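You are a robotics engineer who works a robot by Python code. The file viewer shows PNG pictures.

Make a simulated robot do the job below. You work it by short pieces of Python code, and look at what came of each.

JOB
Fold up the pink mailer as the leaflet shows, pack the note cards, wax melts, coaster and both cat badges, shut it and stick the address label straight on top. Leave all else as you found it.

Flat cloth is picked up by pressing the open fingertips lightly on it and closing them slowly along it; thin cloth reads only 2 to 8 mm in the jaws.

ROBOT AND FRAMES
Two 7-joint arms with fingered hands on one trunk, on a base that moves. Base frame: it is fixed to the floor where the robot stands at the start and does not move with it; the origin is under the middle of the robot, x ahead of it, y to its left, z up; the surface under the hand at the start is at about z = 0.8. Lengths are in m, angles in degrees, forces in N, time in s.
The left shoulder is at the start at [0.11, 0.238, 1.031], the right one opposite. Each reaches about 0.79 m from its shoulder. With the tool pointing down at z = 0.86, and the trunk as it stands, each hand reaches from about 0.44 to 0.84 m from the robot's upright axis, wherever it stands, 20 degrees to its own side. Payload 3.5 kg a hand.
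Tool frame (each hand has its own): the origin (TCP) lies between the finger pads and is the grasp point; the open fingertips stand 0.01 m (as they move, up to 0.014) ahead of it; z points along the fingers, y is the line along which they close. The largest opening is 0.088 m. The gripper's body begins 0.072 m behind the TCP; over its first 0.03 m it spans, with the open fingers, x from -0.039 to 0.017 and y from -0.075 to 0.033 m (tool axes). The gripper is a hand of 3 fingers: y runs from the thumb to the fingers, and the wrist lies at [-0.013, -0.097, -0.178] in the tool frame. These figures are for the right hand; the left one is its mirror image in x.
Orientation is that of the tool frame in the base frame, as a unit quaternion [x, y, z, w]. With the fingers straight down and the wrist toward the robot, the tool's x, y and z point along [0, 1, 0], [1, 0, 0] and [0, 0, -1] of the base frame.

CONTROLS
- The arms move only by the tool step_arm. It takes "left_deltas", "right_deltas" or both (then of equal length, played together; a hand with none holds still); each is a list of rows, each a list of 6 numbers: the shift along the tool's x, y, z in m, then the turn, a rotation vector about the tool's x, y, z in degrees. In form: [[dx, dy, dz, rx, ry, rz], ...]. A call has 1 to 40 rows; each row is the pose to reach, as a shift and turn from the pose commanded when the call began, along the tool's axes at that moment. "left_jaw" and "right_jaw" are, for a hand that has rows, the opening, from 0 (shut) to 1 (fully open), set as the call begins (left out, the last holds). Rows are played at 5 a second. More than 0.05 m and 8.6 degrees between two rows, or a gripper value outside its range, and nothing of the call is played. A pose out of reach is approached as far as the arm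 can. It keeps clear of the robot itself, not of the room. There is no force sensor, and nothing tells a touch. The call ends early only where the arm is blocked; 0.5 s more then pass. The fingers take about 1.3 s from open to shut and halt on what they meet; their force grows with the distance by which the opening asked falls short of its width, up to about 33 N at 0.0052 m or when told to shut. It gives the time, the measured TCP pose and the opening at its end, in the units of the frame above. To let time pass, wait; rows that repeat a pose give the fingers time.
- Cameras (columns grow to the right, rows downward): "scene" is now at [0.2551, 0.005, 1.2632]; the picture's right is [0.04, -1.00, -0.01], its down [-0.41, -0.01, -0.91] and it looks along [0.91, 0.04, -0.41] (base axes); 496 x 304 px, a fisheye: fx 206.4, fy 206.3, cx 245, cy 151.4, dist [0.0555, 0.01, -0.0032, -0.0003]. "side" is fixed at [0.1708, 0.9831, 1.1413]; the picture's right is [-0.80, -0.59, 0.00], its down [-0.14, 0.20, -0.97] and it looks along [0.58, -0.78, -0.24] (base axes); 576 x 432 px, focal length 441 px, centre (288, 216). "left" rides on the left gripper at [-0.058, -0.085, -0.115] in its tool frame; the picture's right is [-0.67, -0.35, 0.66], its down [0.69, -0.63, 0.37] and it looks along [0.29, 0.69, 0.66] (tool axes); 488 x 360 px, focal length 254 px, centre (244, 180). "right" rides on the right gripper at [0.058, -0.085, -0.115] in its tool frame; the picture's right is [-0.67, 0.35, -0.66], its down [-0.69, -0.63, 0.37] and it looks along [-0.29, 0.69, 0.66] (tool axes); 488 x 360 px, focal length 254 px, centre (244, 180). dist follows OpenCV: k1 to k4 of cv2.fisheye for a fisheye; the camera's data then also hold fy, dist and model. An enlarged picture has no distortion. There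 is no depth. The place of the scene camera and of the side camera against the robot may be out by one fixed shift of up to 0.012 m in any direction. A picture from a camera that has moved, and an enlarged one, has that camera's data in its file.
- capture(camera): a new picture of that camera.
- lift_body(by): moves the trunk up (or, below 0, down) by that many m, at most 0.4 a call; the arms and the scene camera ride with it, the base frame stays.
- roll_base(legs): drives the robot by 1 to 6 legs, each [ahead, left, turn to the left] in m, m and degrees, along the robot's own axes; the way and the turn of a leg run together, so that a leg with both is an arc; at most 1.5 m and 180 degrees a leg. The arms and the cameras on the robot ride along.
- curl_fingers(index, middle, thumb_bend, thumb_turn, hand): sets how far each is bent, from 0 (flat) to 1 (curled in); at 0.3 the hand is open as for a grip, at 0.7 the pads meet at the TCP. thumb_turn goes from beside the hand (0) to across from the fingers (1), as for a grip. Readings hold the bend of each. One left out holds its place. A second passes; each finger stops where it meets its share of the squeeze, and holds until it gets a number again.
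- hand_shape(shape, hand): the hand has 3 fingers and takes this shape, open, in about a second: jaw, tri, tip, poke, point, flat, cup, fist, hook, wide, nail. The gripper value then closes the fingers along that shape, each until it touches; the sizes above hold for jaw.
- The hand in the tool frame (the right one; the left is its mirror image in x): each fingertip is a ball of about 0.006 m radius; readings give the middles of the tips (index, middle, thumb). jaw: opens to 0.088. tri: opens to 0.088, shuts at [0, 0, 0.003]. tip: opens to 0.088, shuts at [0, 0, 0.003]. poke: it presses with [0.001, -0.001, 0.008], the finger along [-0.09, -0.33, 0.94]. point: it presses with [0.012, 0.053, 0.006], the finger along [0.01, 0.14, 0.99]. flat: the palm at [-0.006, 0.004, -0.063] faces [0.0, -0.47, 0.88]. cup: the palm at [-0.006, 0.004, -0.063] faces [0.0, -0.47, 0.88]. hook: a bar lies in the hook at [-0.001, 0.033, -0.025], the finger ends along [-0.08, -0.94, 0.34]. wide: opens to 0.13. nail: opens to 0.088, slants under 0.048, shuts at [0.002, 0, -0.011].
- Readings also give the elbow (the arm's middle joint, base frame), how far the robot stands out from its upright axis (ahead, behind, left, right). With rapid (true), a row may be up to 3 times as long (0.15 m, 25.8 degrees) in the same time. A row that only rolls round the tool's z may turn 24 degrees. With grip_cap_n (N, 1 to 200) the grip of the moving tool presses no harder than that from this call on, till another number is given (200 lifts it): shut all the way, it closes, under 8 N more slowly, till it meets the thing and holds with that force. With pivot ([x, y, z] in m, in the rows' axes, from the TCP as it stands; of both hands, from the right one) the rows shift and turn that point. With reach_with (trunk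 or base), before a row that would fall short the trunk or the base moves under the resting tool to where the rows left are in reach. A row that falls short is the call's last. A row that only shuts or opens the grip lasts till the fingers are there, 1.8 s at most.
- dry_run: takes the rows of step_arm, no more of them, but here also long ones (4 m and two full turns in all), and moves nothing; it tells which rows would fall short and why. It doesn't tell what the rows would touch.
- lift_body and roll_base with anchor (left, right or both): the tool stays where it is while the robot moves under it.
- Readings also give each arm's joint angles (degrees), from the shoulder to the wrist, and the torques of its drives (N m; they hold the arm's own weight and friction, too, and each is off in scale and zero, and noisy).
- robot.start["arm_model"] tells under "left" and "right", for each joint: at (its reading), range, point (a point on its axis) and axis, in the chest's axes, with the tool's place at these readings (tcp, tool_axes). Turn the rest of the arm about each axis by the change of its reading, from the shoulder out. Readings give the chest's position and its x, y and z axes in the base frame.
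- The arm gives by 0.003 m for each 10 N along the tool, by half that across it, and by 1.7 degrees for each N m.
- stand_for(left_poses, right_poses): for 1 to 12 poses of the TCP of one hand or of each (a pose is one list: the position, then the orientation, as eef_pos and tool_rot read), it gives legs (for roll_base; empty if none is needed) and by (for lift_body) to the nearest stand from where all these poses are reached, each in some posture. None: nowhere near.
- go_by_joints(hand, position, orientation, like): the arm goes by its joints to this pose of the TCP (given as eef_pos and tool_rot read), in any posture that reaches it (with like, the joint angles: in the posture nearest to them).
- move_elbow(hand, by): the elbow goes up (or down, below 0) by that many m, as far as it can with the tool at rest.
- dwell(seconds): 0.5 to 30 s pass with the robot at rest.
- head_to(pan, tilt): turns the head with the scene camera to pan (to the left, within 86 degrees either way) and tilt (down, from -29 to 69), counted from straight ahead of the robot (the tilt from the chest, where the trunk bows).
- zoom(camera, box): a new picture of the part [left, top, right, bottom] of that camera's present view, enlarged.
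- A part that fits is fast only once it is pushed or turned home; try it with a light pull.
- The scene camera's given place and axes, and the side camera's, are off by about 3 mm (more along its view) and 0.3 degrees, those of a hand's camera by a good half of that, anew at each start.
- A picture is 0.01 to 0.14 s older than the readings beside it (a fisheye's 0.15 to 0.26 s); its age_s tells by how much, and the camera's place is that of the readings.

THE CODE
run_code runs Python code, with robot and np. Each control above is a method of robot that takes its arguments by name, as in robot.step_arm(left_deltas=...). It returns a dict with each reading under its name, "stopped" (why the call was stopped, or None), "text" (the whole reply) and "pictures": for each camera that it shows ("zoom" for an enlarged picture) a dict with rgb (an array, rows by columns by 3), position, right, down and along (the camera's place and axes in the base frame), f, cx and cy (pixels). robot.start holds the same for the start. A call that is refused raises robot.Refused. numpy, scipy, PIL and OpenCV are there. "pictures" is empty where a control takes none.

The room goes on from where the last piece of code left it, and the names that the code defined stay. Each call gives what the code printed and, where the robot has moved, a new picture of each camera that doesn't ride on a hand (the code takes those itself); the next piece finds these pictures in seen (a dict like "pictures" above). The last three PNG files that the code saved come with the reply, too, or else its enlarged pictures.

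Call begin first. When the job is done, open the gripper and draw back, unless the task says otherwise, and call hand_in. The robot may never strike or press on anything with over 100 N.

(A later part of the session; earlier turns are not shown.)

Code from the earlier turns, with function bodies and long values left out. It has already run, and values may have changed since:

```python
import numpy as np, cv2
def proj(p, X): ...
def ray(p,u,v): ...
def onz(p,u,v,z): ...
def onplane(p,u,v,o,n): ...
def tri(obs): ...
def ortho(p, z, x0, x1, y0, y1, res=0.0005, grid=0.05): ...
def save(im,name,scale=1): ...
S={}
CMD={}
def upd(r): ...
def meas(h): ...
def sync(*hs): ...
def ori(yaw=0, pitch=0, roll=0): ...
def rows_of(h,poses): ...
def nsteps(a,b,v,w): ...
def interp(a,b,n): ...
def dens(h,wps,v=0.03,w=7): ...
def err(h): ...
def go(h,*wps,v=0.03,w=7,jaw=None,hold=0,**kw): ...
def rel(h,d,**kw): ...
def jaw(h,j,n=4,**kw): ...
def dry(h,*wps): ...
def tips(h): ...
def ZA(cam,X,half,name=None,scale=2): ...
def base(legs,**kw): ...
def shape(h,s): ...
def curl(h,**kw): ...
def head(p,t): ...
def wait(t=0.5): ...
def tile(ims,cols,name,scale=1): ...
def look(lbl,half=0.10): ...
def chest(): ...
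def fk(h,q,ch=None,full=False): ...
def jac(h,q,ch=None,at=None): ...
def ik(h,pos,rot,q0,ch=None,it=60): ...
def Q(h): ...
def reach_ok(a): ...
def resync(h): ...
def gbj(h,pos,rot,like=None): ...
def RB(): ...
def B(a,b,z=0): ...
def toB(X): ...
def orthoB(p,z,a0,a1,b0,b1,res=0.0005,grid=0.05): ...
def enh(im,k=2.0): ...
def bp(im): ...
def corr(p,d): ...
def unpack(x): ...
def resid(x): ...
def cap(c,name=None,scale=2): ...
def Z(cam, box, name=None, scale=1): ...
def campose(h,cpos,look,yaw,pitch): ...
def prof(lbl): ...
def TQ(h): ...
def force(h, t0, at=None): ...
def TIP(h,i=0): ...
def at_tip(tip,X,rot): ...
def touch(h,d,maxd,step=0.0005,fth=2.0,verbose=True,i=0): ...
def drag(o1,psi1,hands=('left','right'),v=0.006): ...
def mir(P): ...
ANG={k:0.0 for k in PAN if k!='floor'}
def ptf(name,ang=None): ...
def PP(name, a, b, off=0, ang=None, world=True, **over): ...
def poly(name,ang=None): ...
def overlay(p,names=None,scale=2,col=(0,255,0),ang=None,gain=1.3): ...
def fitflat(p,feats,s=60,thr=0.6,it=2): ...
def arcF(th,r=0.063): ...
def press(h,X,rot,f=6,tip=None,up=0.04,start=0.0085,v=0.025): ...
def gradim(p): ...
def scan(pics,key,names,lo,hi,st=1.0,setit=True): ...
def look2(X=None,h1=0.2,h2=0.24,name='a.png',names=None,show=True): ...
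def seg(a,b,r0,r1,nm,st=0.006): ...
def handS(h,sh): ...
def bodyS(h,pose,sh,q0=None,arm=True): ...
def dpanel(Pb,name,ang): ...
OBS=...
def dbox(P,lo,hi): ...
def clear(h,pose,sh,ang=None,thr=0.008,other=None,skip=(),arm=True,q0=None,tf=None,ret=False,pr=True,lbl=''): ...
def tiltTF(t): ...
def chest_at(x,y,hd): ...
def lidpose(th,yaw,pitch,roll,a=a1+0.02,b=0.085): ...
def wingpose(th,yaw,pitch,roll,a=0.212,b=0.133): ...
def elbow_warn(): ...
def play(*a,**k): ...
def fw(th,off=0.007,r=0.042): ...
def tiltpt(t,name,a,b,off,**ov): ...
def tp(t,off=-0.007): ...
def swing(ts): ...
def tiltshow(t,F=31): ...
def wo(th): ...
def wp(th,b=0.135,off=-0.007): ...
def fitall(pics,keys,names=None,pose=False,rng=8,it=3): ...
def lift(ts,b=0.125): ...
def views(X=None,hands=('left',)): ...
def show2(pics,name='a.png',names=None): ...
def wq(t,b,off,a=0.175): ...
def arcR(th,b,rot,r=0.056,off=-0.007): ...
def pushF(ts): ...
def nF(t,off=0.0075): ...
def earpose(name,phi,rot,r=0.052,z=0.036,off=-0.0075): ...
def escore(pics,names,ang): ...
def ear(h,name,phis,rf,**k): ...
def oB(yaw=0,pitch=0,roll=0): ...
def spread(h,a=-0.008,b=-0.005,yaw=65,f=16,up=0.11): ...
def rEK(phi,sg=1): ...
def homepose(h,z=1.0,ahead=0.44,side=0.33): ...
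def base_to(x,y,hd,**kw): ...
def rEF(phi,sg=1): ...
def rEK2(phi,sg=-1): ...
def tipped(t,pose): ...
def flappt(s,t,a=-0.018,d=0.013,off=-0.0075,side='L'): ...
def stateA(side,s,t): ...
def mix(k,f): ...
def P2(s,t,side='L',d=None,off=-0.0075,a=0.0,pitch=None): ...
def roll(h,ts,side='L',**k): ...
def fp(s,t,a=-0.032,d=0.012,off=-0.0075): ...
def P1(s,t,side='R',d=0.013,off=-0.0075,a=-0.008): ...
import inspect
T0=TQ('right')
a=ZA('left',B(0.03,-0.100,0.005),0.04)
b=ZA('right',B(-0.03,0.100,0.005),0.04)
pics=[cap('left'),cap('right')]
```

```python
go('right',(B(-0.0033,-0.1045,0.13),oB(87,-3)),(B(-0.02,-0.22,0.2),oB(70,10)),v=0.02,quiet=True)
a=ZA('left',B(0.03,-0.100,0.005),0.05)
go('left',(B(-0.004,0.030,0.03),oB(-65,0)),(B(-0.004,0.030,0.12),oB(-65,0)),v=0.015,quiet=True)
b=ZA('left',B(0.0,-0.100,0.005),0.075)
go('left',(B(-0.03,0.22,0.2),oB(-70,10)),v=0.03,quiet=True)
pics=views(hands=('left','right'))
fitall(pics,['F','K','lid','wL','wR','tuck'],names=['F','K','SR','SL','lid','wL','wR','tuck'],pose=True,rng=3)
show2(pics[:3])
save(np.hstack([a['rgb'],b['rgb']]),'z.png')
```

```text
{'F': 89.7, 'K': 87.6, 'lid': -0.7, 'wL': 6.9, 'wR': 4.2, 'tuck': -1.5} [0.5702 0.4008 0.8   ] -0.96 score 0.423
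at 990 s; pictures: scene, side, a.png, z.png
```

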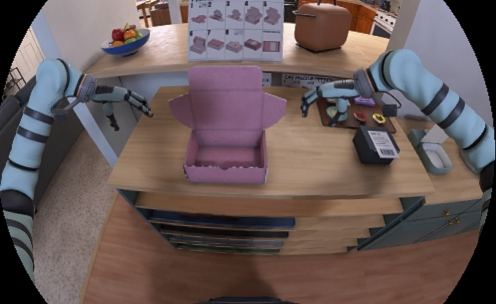

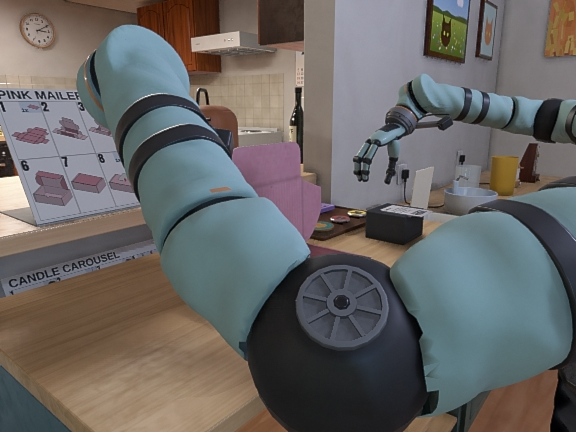

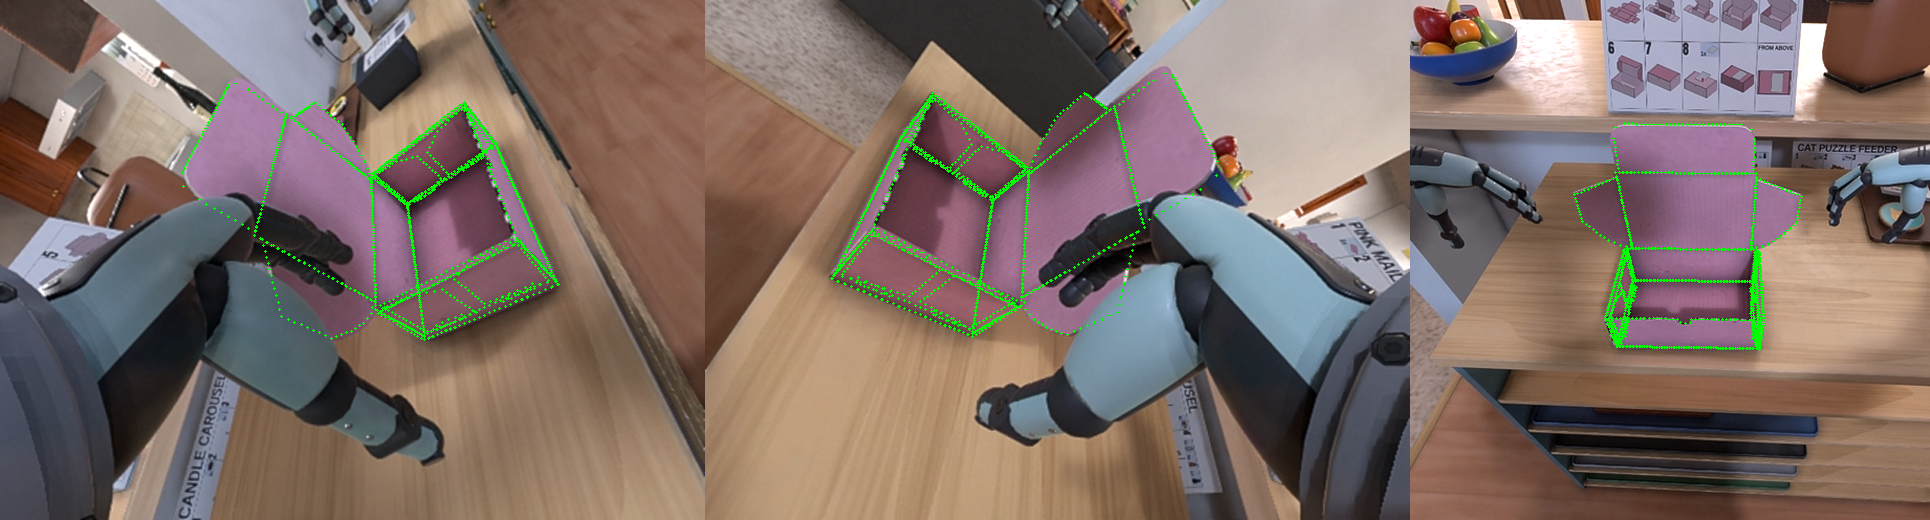

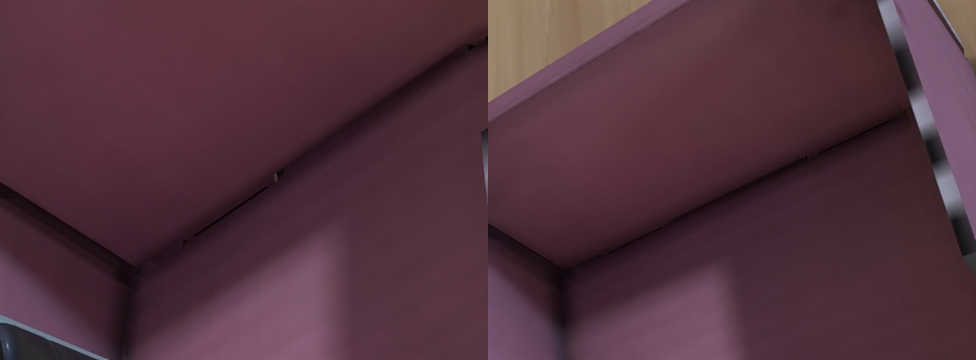

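```python
print(S['stands out'],S['robot x, y, heading'],S['chest position'],S['trunk travel left (down, up)'])
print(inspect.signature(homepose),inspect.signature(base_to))
jaw('right',1.0,n=2,quiet=True); jaw('left',1.0,n=2,quiet=True)
hl=homepose('left'); hr=homepose('right'); print(hl[0],hr[0])
print(dry('left',hl)['text'][:60],dry('right',hr)['text'][:60])
```

```text
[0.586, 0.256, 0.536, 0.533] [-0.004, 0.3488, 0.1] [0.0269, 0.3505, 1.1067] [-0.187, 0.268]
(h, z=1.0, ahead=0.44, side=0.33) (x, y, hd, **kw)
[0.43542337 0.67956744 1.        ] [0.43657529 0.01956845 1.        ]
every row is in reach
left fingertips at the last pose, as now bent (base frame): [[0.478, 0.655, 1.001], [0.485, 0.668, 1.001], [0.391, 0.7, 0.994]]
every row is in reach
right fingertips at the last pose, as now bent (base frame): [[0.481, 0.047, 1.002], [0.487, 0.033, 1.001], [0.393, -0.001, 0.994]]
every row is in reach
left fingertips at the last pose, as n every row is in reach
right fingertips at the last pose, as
at 993 s; pictures: scene, side
```

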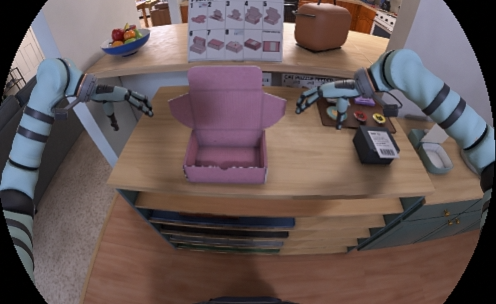

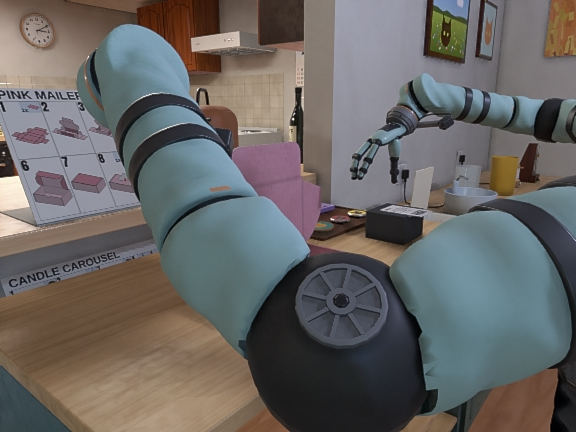

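```python
bx,by,hd=S['robot x, y, heading']
for ah,sd,z,yaw,pit in [(0.3,0.42,1.0,0,0),(0.25,0.45,1.0,20,0),(0.25,0.42,0.95,0,0),(0.28,0.40,1.0,-20,20),(0.2,0.5,1.0,30,0),(0.3,0.36,0.95,0,10)]:
    p=(np.array([bx+ah,by+sd,z]),ori(yaw,pit))
    print(ah,sd,z,yaw,pit,dry('left',hl,p)['text'][:0])
for P,yaw,pit in [((0.91,-0.19,0.82),0,10),((0.91,-0.05,0.82),-12,0),((0.91,-0.05,0.82),-12,20)]:
    print(robot.stand_for(right_poses=[list(P)+list(ori(yaw,pit).as_quat())])['text'])
```

```text
every row is in reach
left fingertips at the last pose, as now bent (base frame): [[0.345, 0.764, 0.997], [0.346, 0.779, 0.997], [0.247, 0.769, 0.999]]
0.3 0.42 1.0 0 0 
left hand would fall short: row 2 (row 2: joint 4 at its end (1 is at the shoulder); short by 0.056 m and 12.0 degrees; the last pose is in reach with the trunk moved by -0.05 m; with reach_with the robot looks for a place from which the rows are in reach)
left fingertips at the last pose, as now bent (base frame): [[0.294, 0.81, 0.997], [0.289, 0.825, 0.997], [0.2, 0.781, 0.999]]
0.25 0.45 1.0 20 0 
left hand would fall short: row 2 (row 2: joint 1, 4 at its end (1 is at the shoulder); short by 0.051 m and 6.0 degrees; the last pose is in reach with the trunk moved by -0.1 m; with reach_with the robot looks for a place from which the rows are in reach)
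left fingertips at the last pose, as now bent (base frame): [[0.295, 0.764, 0.947], [0.296, 0.779, 0.947], [0.197, 0.769, 0.949]]
0.25 0.42 0.95 0 0 
every row is in reach
left fingertips at the last pose, as now bent (base frame): [[0.318, 0.728, 1.013], [0.325, 0.742, 1.014], [0.233, 0.765, 0.982]]
0.28 0.4 1.0 -20 20 
every row is in reach
left fingertips at the last pose, as now bent (base frame): [[0.241, 0.868, 0.997], [0.234, 0.882, 0.997], [0.154, 0.824, 0.999]]
0.2 0.5 1.0 30 0 
left hand would fall short: row 2 (row 2: joint 4 at its end (1 is at the shoulder); short by 0.064 m and 10.0 degrees; the last pose is in reach with the trunk moved by 0.1 m; with reach_with the robot looks for a place from which the rows are in reach)
left fingertips at the last pose, as now bent (base frame): [[0.345, 0.704, 0.955], [0.346, 0.719, 0.955], [0.248, 0.709, 0.94]]
0.3 0.36 0.95 0 10 
legs: [[0.15, -0.225, 0.0], [0.0, 0.0, 15.0]]
by: -0.1
legs: [[0.225, 0.0, 0.0]]
by: -0.1
legs: [[0.225, 0.0, 0.0]]
by: -0.1
at 993 s; pictures: scene, side
```

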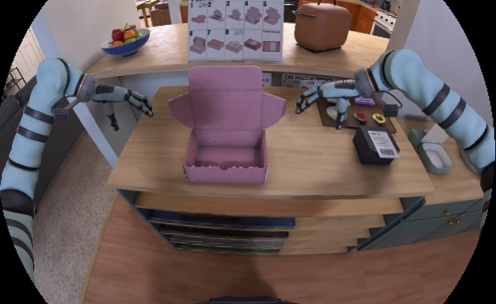

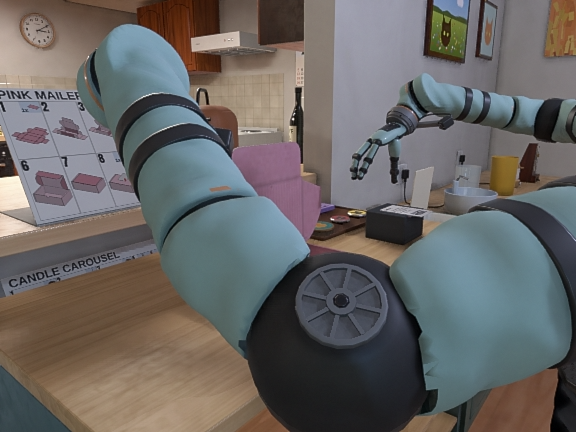

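```python
def parkL(z=1.03):
    bx,by,hd=S['robot x, y, heading']; c,s=np.cos(np.radians(hd)),np.sin(np.radians(hd))
    return (np.array([bx+0.2*c-0.5*s,by+0.2*s+0.5*c,z]),ori(hd+30,0))
go('left',hl,parkL(),v=0.04,quiet=True); print(S['left_elbow'])
go('right',homepose('right',1.03,0.46,0.25),v=0.04,quiet=True); print(S['right_elbow'],S['stands out'])
base_to(0.08,0.08,0); print(S['robot x, y, heading'])
head(-20,35)
p0=ZA('scene',np.array([0.85,-0.11,0.82]),0.2,'z.png')
```

```text
[-0.1214, 0.8261, 1.0266]
[0.1612, -0.1676, 1.1925] [0.523, 0.257, 0.547, 0.589]
None [0.0827, 0.0814, -0.1]
[0.0827, 0.0814, -0.1]
at 1002 s; pictures: scene, side, z.png
```

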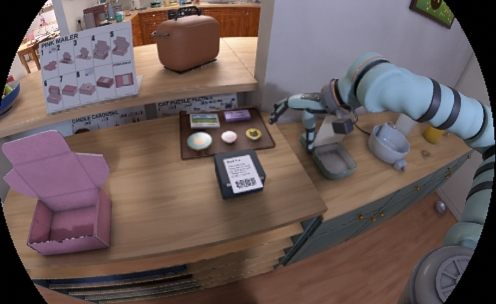

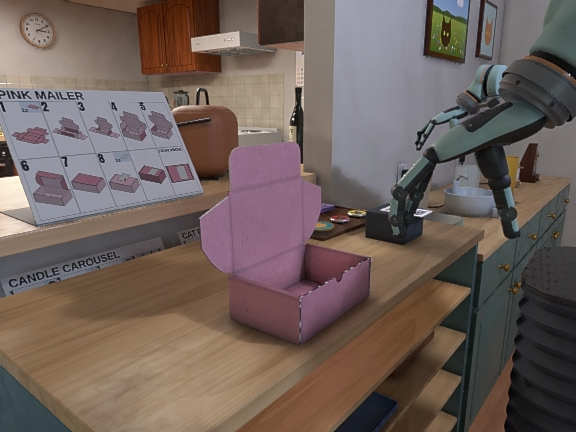

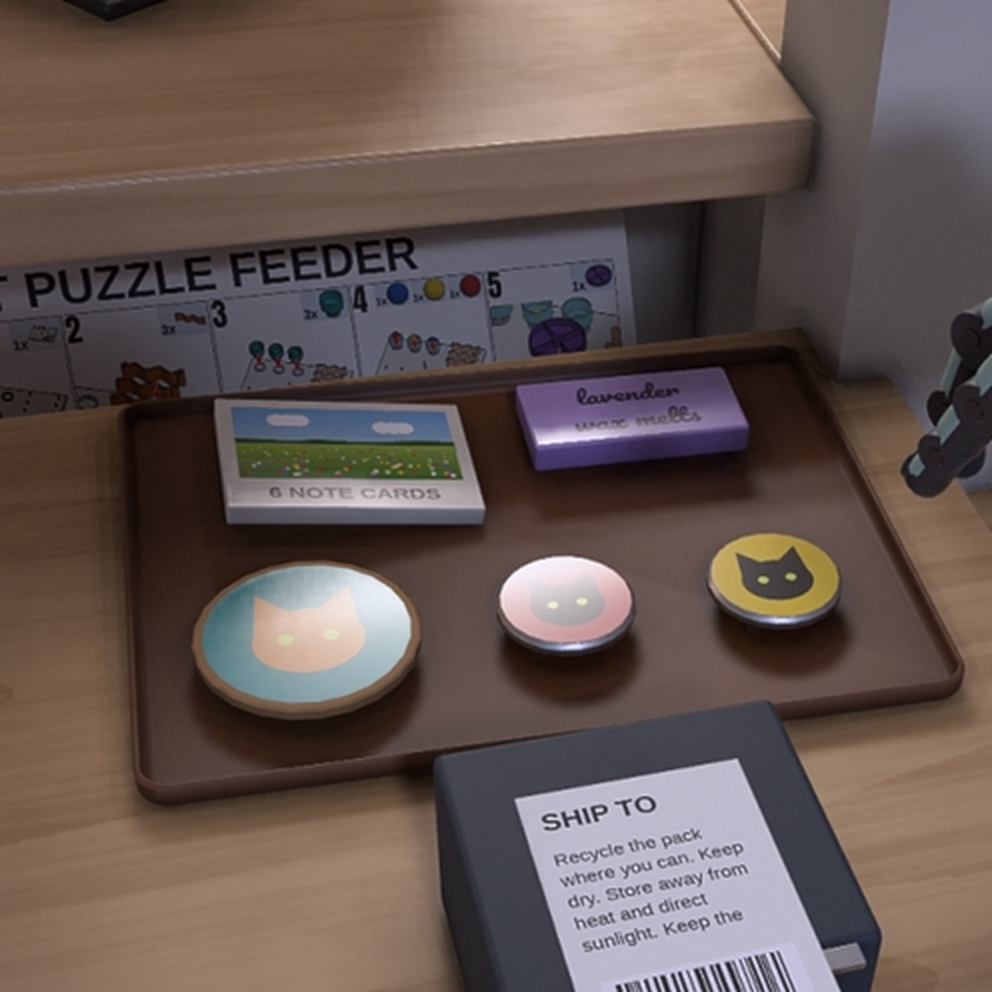

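```python
go('right',(np.array([0.72,0.04,0.96]),ori(0,0)),v=0.04,quiet=True)
p1=cap('right'); z1=ZA('right',np.array([0.87,-0.08,0.825]),0.17)
go('right',(np.array([0.74,-0.22,0.96]),ori(25,0)),v=0.04,quiet=True)
p2=cap('right'); z2=ZA('right',np.array([0.87,-0.11,0.825]),0.17)
save(np.hstack([p1['rgb'],p2['rgb']]),'a.png')
ss=ZA('side',np.array([0.86,-0.1,0.83]),0.16,'z.png')
import cv2
save(np.hstack([cv2.resize(z['rgb'],None,fx=2,fy=2,interpolation=cv2.INTER_CUBIC) for z in (z1,z2)]),'b.png'); print(z1['rgb'].shape,p0['rgb'].shape,ss['rgb'].shape)
```

```text
(360, 488, 3) (496, 496, 3) (432, 576, 3)
at 1007 s; pictures: scene, side, a.png, z.png, b.png
```

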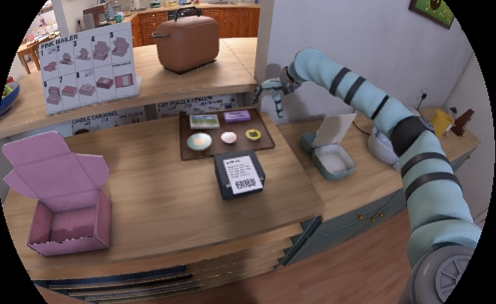

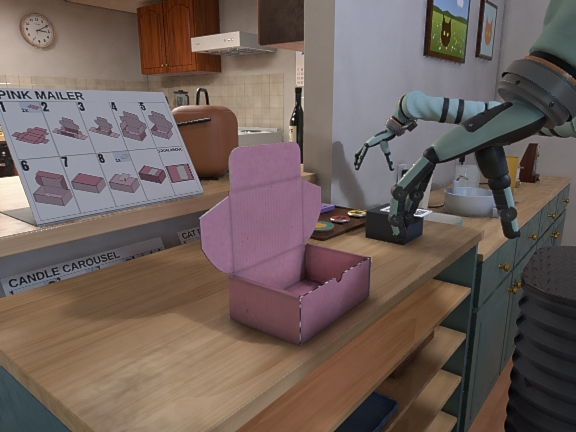

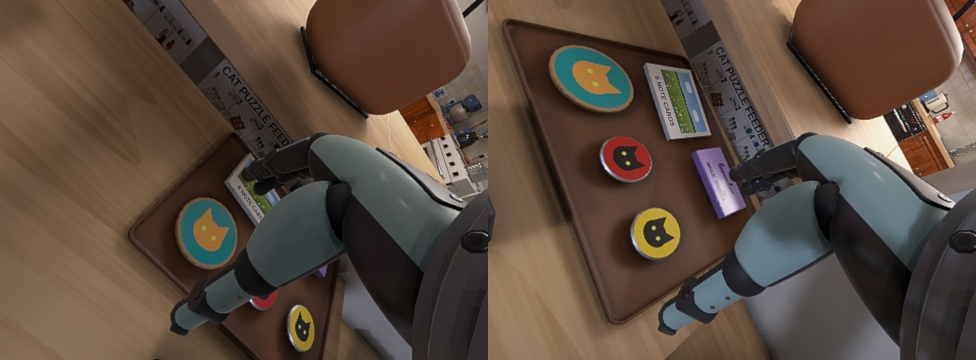

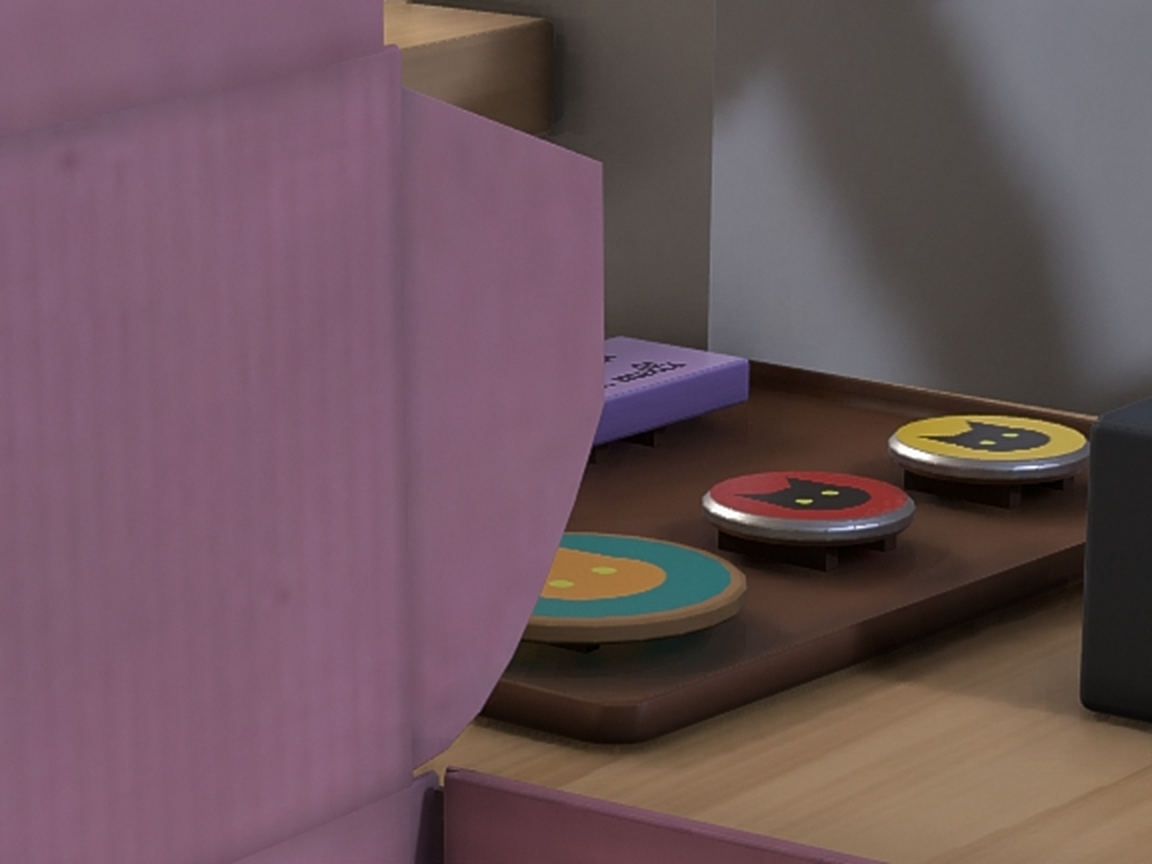

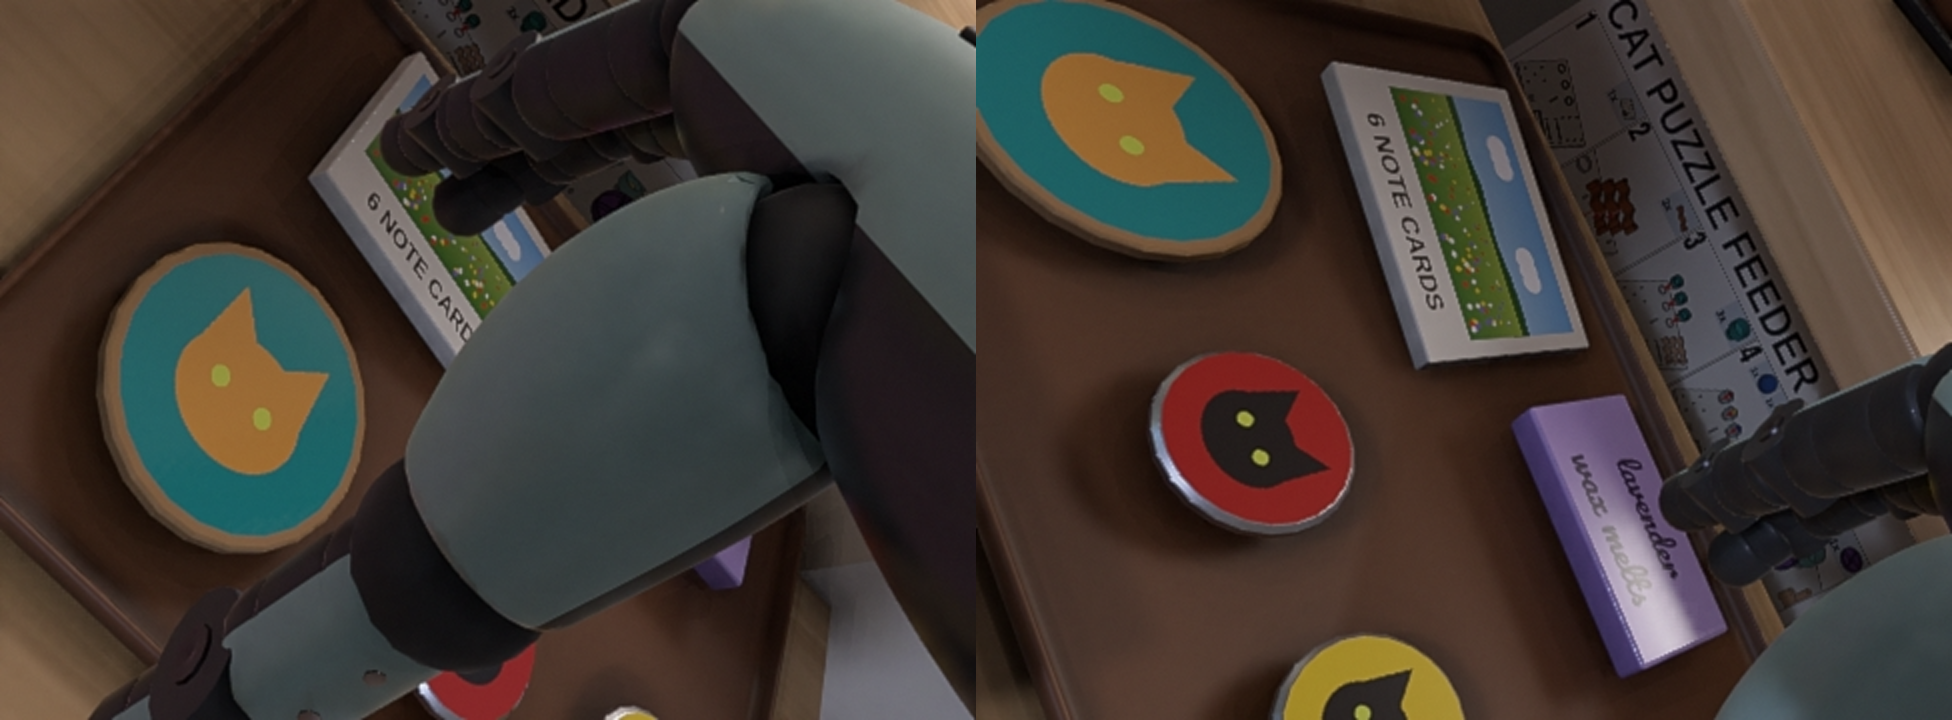

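```python
def T(*obs): 
    r=tri([(p,(u-0.5)/2,(v-0.5)/2) for p,u,v in obs]); return r
pts={
'co_l':T((p0,286,639),(z1,220,376),(z2,135,93),(ss,562,584)),
'co_r':T((p0,330,634),(z1,262,419),(z2,156,145),(ss,603,570)),
'red_l':T((p0,553,604),(z2,269,419),(ss,803,502)),
'red_r':T((p0,581,602),(z2,285,457),(ss,830,493)),
'yel_l':T((p0,763,580),(z2,388,713),(ss,988,443)),
'nc_nl':T((p0,226,507),(z2,358,62),(z1,321,177)),
'nc_fl':T((p0,215,400),(z2,529,89),(z1,419,53)),
'nc_fr':T((p0,456,404),(z2,612,347)),
'nc_nr':T((p0,485,509),(z2,451,361)),
'wx_nl':T((p0,532,443),(z2,554,408)),
'wx_fl':T((p0,516,383),(z2,647,396)),
'wx_fr':T((p0,723,367),(z2,751,631),(ss,620,337)),
'wx_nr':T((p0,748,424),(z2,666,664),(ss,748,359)),
'wx_nr_b':T((p0,748,450),(z2,647,676),(ss,748,402)),
'nc_nl_b':T((p0,227,524),(z2,345,75),(z1,310,180)),
}
for k,v in pts.items(): print(k,v)
```

```text
co_l (array([ 0.80147153, -0.00295865,  0.81704025]), array([0.00129321, 0.00070113, 0.00084026, 0.00014848]))
co_r (array([ 0.79998363, -0.02043296,  0.81703418]), array([0.00135912, 0.00077169, 0.00096146, 0.00032182]))
red_l (array([ 0.79277281, -0.11032314,  0.81781048]), array([0.00111914, 0.0011549 , 0.00010408]))
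red_r (array([ 0.79137388, -0.12218274,  0.81791666]), array([0.00117087, 0.00104395, 0.00037901]))
yel_l (array([ 0.78410424, -0.1999292 ,  0.81806289]), array([0.0011934 , 0.00090788, 0.00037656]))
nc_nl (array([0.87784391, 0.00622738, 0.82612801]), array([0.00231016, 0.00090873, 0.00247454]))
nc_fl (array([ 9.56606635e-01, -6.70182822e-04,  8.26359202e-01]), array([0.00125886, 0.0003128 , 0.00101107]))
nc_fr (array([ 0.94921876, -0.10868486,  0.8100036 ]), array([0.00137463, 0.00137463]))
nc_nr (array([ 0.86882311, -0.10141953,  0.81071706]), array([0.00109851, 0.00109851]))
wx_nl (array([ 0.89247413, -0.1301284 ,  0.82277744]), array([0.00228472, 0.00228472]))
wx_fl (array([ 0.940254  , -0.13561123,  0.8226334 ]), array([0.00178161, 0.00178161]))
wx_fr (array([ 0.92852539, -0.23438941,  0.82385573]), array([0.00103192, 0.00132636, 0.00034931]))
wx_nr (array([ 0.87985634, -0.22833921,  0.82513142]), array([0.00128375, 0.00092827, 0.00037119]))
wx_nr_b (array([ 0.88052732, -0.22972984,  0.81132557]), array([0.00047657, 0.00045952, 0.00045205]))
nc_nl_b (array([0.87784327, 0.00697077, 0.81855298]), array([0.00155065, 0.0006731 , 0.00097063]))
at 1007 s; pictures: none, as the robot has not moved
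```

```python
print('ledge top',T((p0,815,118),(ss,553,20)),'bot',T((p0,810,188),(ss,556,130)))
o1=ortho(p0,0.8175,0.72,1.0,-0.28,0.08,0.0004,0.02)
o2=ortho(p2,0.8175,0.72,1.0,-0.28,0.08,0.0004,0.02)
print(o1.shape)
save(np.hstack([o1,o2]),'a.png')
print(OBS)
```

```text
ledge top (array([ 0.99717504, -0.29959167,  0.90907475]), array([0.00069759, 0.00069759])) bot (array([ 0.99614436, -0.30079759,  0.87305092]), array([0.00071356, 0.00071356]))
(700, 901, 3)
{'table': ((0.455, -0.32, 0.0), (1.02, 0.78, 0.8)), 'disp': ((0.53, -0.17, 0.8), (0.69, -0.03, 0.868)), 'tray': ((0.725, -0.3, 0.8), (1.0, 0.062, 0.84)), 'ledge': ((0.95, -0.35, 0.88), (1.5, 1.2, 0.94)), 'leaflet': ((0.96, 0.15, 0.94), (1.1, 0.58, 1.2))}
at 1007 s; pictures: a.png
```

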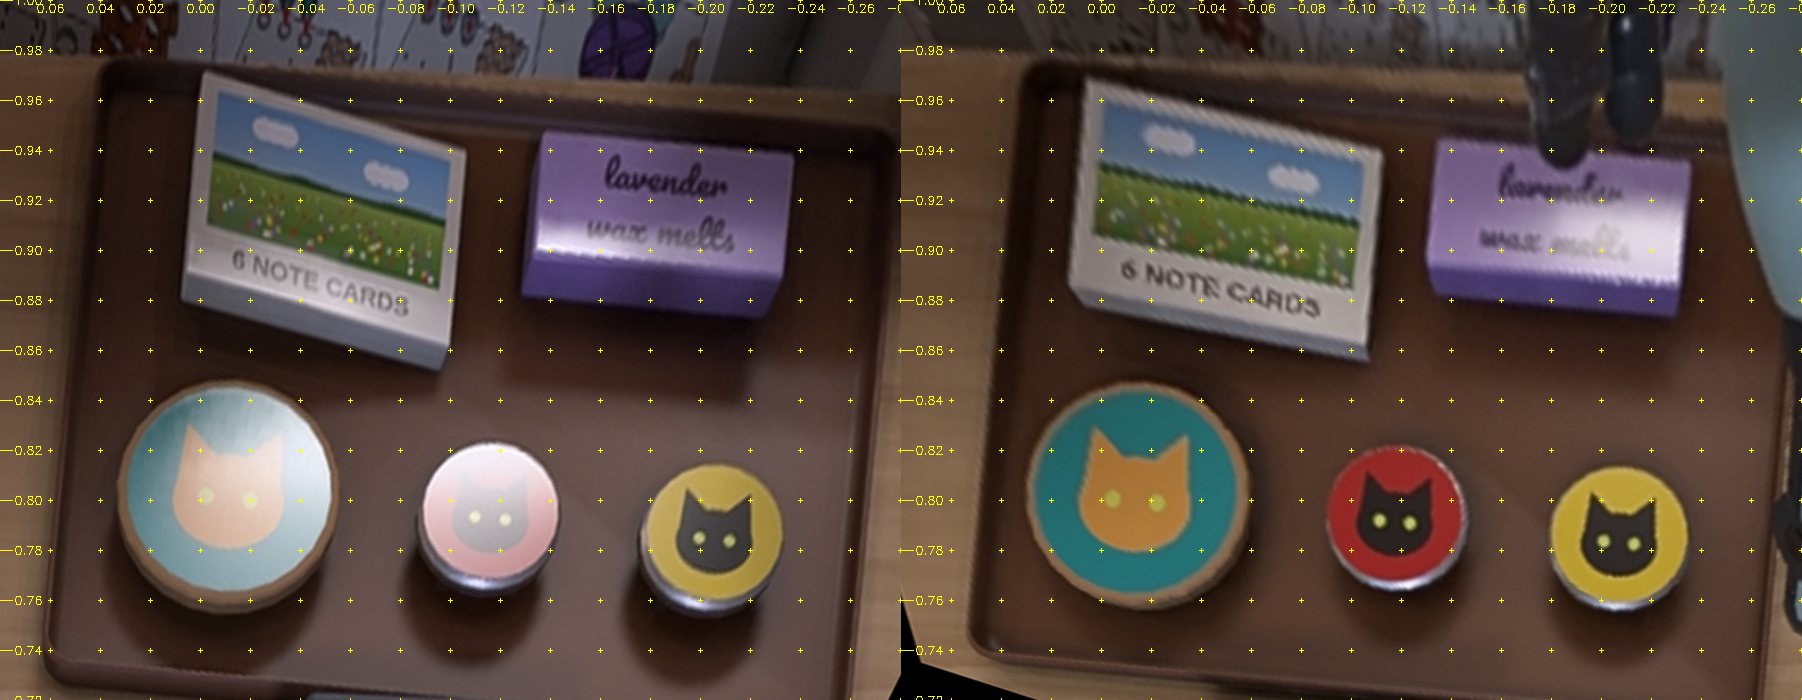

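```python
from scipy.spatial.transform import Rotation as R
OBS['ledge']=((0.995,-0.31,0.87),(1.5,1.2,0.912))
head(0,69); p=cap('scene'); 
save(np.hstack([ortho(p,0.0,-0.1,0.7,-0.4,0.5,0.001,0.1),ortho(p,0.25,-0.1,0.7,-0.4,0.5,0.001,0.1)]),'a.png')
print(robot.start['stands out'])
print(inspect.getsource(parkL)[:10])
for pit in (0,10,20):
    print(pit,dry('right',(np.array([0.913,-0.051,0.88]),ori(-5,pit)),(np.array([0.913,-0.051,0.8165]),ori(-5,pit)))['text'][:0])
```

```text
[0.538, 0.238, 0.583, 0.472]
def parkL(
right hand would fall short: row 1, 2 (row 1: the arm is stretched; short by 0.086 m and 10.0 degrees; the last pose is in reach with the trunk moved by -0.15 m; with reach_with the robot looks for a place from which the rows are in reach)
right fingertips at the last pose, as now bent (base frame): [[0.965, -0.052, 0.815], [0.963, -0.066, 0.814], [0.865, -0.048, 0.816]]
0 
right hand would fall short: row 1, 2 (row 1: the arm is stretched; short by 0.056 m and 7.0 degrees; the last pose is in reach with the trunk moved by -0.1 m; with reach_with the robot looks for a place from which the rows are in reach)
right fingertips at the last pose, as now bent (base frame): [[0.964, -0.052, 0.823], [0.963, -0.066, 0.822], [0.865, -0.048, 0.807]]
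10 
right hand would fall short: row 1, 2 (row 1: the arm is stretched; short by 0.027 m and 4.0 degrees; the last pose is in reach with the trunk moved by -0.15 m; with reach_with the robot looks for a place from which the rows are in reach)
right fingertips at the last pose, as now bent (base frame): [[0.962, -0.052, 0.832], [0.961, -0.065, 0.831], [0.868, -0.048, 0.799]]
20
at 1008 s; pictures: scene, side, a.png
```

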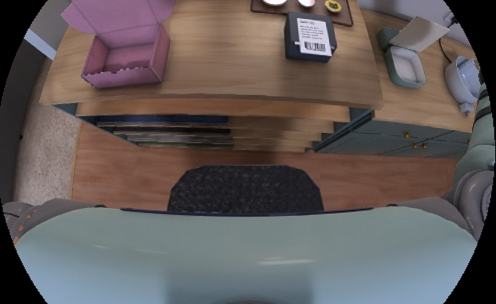

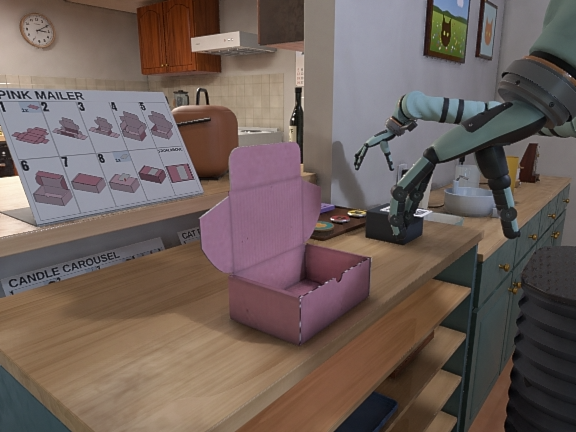

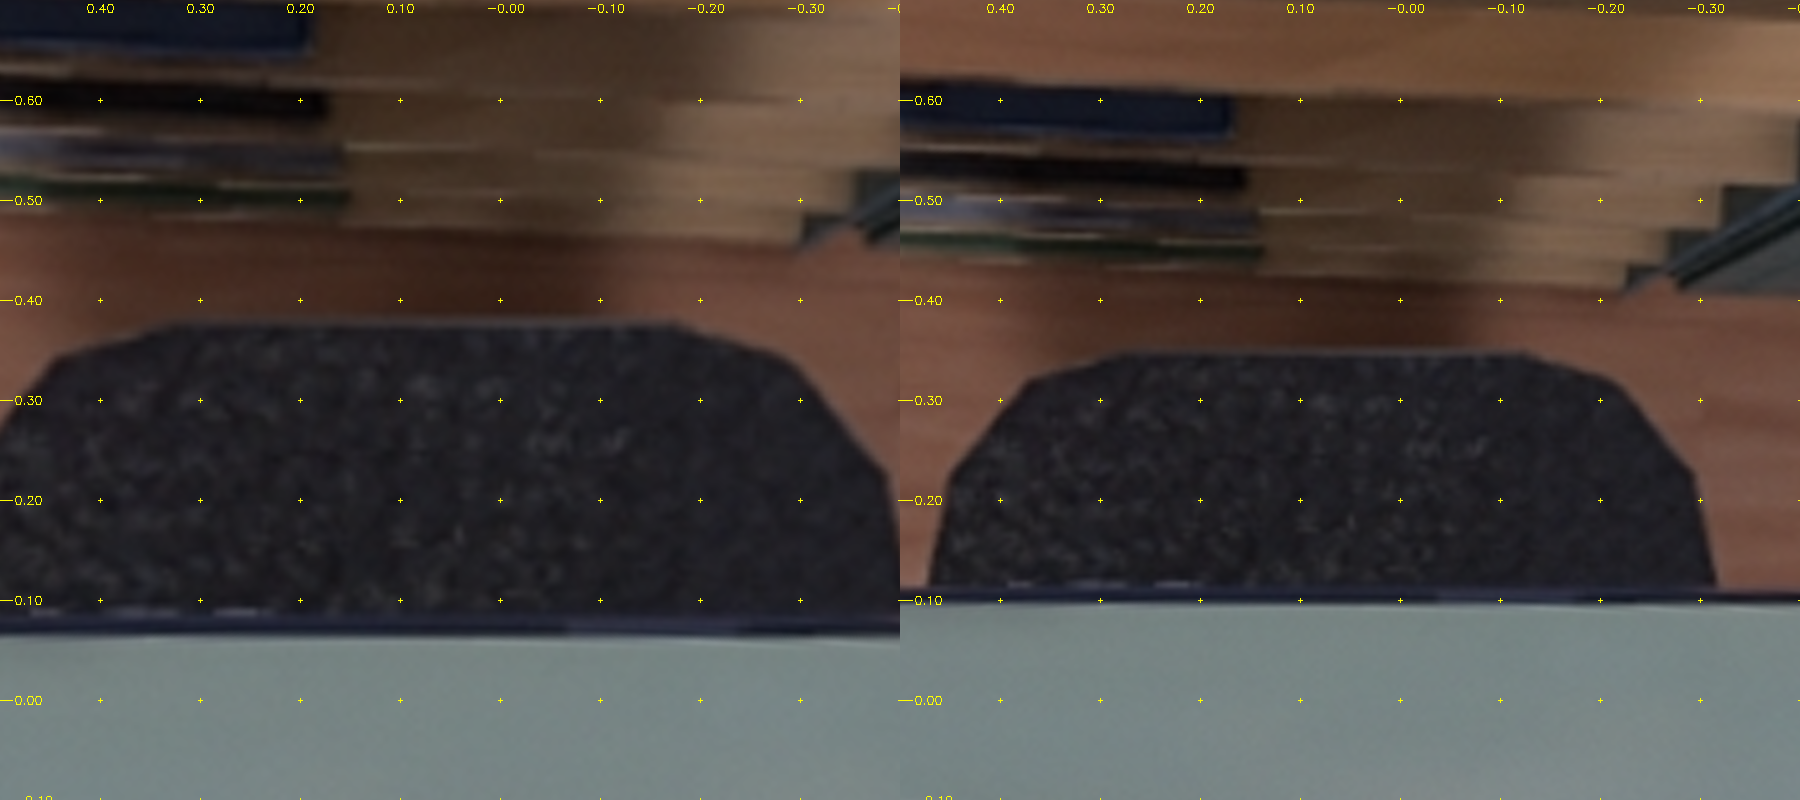

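```python
head(-10,40)
go('right',(np.array([0.68,-0.14,1.03]),ori(0,0)),v=0.04,quiet=True)
base_to(0.17,0.15,0)
r=robot.lift_body(by=-0.07); S.update(r); sync('right'); sync('left')
print(S['robot x, y, heading'],S['chest position'],S['stands out'],S['left_elbow'],S['left_eef_pos'],S['right_eef_pos'])
nl,fl,fr,nr=[pts[k][0] for k in ('nc_nl','nc_fl','nc_fr','nc_nr')]
ex=(nl+fl-nr-fr); ex/=np.linalg.norm(ex); ey=(fl+fr-nl-nr); ey-=ex*(ey@ex); ey/=np.linalg.norm(ey); ez=np.cross(ex,ey)
Rnc=R.from_matrix(np.c_[ex,ey,ez]); Cnc=(nl+fl+fr+nr)/4+ez*0.0038; print(ex,ey,ez,Cnc)
dry('right',(Cnc+[0,0,0.07],Rnc),(Cnc,Rnc));
```

```text
None [0.1664, 0.15, -0.1]
[0.1663, 0.1499, -0.1] [0.2304, 0.151, 1.0317] [0.662, 0.258, 0.547, 0.519] [0.0071, 0.5616, 1.0565] [0.3697, 0.6513, 0.9591] [0.7684, -0.0692, 0.9619]
[0.07506076 0.9865341  0.14531466] [ 0.99712978 -0.07570307 -0.00111243] [ 0.00990332  0.14498107 -0.98938487] [ 0.91316074 -0.05058587  0.81454231]
every row is in reach
right fingertips at the last pose, as now bent (base frame): [[0.964, -0.049, 0.81], [0.963, -0.063, 0.807], [0.864, -0.047, 0.811]]
at 1014 s; pictures: scene, side
```

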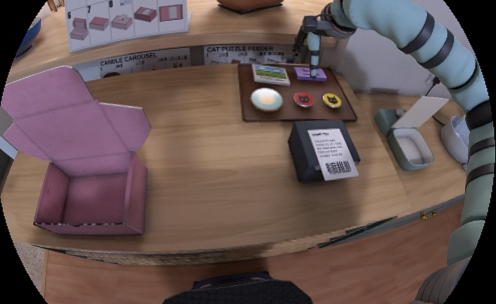

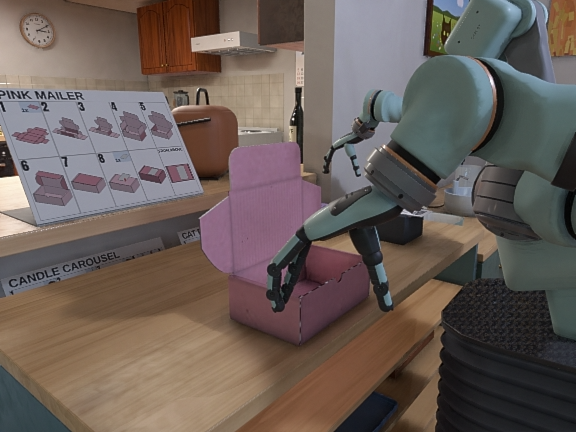

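```python
shape('right','wide'); 
for j in (1.0,0.85,0.78,0.7,0.62):
    jaw('right',j,n=4,quiet=True); print(j,S['right_opening'],[np.round(TIP('right',i),4) for i in range(3)])
jaw('right',0.78,n=4,quiet=True)
go('right',(Cnc+[-0.03,0,0.1],Rnc),(Cnc-ez*0.04,Rnc),v=0.025,hold=2)
head(-15,33)
pa=cap('right'); pb=ZA('scene',Cnc,0.1)
def mark(p,X,scale=2,col=(0,255,0),line=False):
    im=cv2.resize(p['rgb'],None,fx=scale,fy=scale,interpolation=cv2.INTER_CUBIC).copy()
    for x in X:
        uv=np.ravel(proj(p,np.array(x))); cv2.circle(im,(int((uv[0]+0.5)*scale),int((uv[1]+0.5)*scale)),3,col,-1)
    return im
X=[nl,fl,fr,nr]+list(tips('right'))
save(np.hstack([mark(pa,X)[:720],mark(pb,X,720/pb['rgb'].shape[0])[:720]]),'a.png')
```

```text
1.0 0.1292 [array([ 0.0047,  0.0704, -0.0115]), array([-0.0096,  0.0705, -0.0114]), array([ 0.0001, -0.0712, -0.0118])]
0.85 0.1099 [array([ 0.0047,  0.0611, -0.0041]), array([-0.0084,  0.061 , -0.0035]), array([ 0.0008, -0.0611, -0.0051])]
0.78 0.0994 [array([ 0.0049,  0.0563, -0.0014]), array([-0.0095,  0.0568, -0.0006]), array([ 0.0003, -0.0571, -0.0018])]
0.7 0.0898 [array([0.0043, 0.0509, 0.0022]), array([-0.0091,  0.0507,  0.0019]), array([ 0.0007, -0.0519,  0.001 ])]
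0.62 0.0821 [array([0.0046, 0.0446, 0.0039]), array([-0.0097,  0.0457,  0.0026]), array([-0.0001, -0.0469,  0.0023])]
right [ 0.9133 -0.0557  0.8501] err mm [ 0.5  0.7 -4. ] deg 0.1 open 0.0942
at 1027 s; pictures: scene, side, a.png
```

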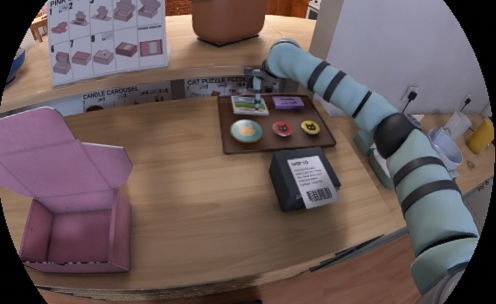

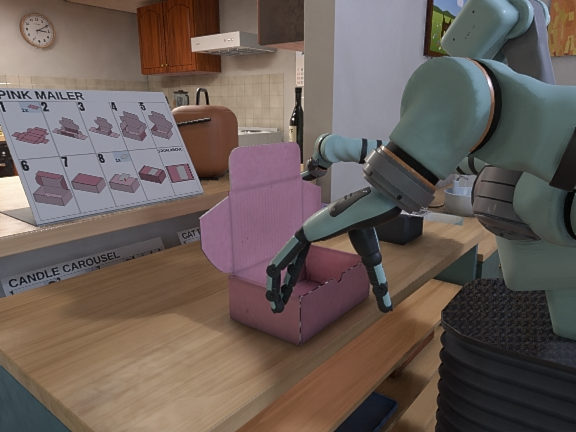

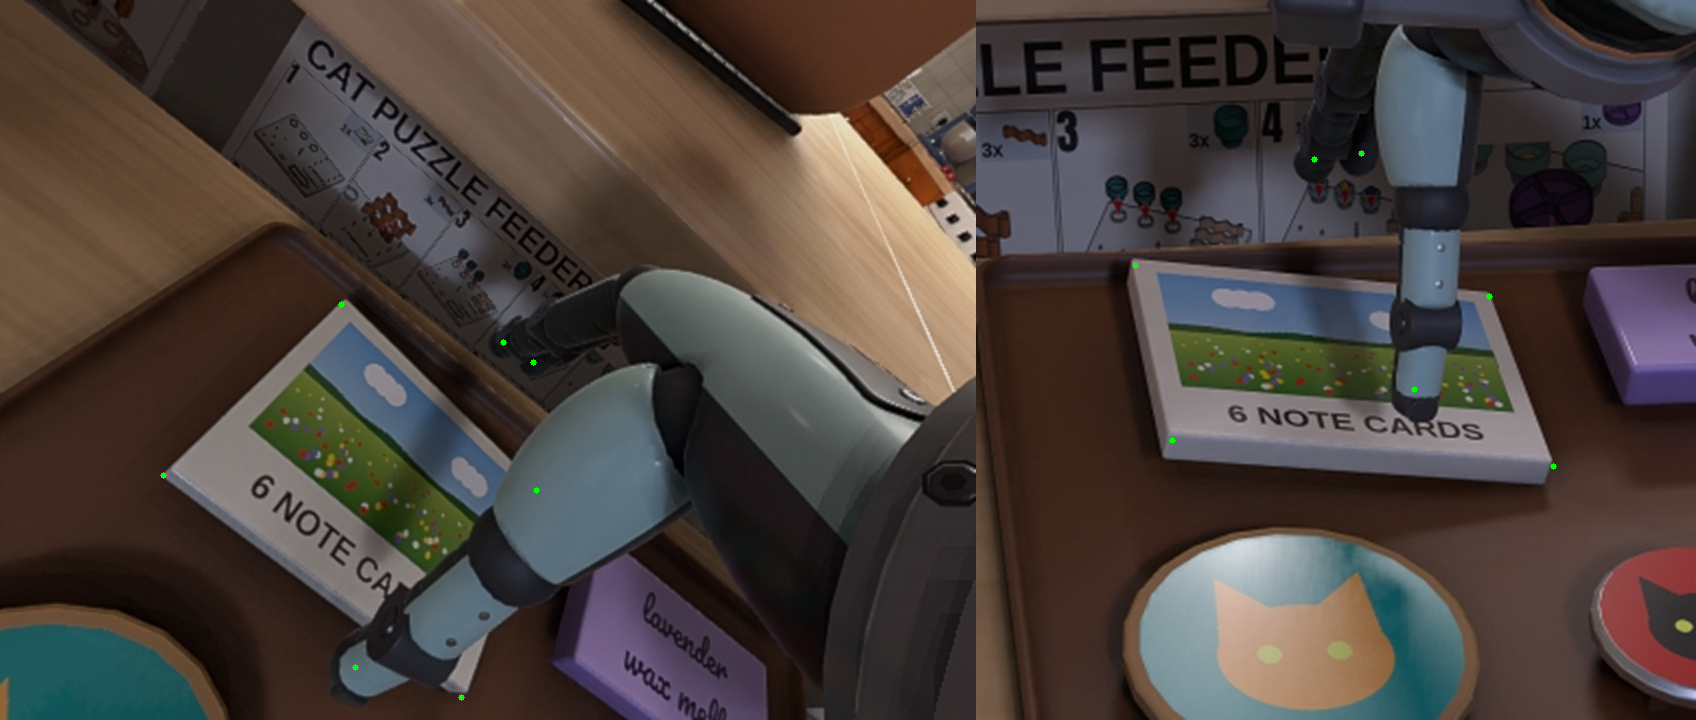

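```python
def goc(h,X,rot,v=0.008,k=0.85,pre=None):
    """go to X with correction of the standing error"""
    X=np.array(X,float); e=meas(h)[0]-CMD[h][0]
    go(h,(X-k*e,rot),v=v,hold=2,quiet=True)
    e2=meas(h)[0]-X
    if np.linalg.norm(e2)>0.0012:
        go(h,(CMD[h][0]-0.8*e2,rot),v=v,hold=2,quiet=True)
    print(h,'off mm',np.round((meas(h)[0]-X)*1000,1),'cmd-X',np.round((CMD[h][0]-X)*1000,1))
G=Cnc-ez*0.0025+ex*0.001
goc('right',G-ez*0.012,Rnc)
goc('right',G,Rnc,v=0.004)
print(np.round(tips('right'),4))
pa=cap('right'); pb=ZA('scene',Cnc,0.1)
X=[nl,fl,fr,nr]+list(tips('right'))
save(np.hstack([mark(pa,X)[:720],mark(pb,X,720/pb['rgb'].shape[0])[:720]]),'a.png')
```

```text
right off mm [0.  0.9 0.2] cmd-X [-0.5 -0.2  3.3]
right off mm [0.4 0.6 0.8] cmd-X [-0.5 -1.   2.7]
[[ 0.9671 -0.0481  0.8178]
 [ 0.9685 -0.0626  0.8175]
 [ 0.8557 -0.0446  0.8206]]
at 1032 s; pictures: scene, side, a.png
```

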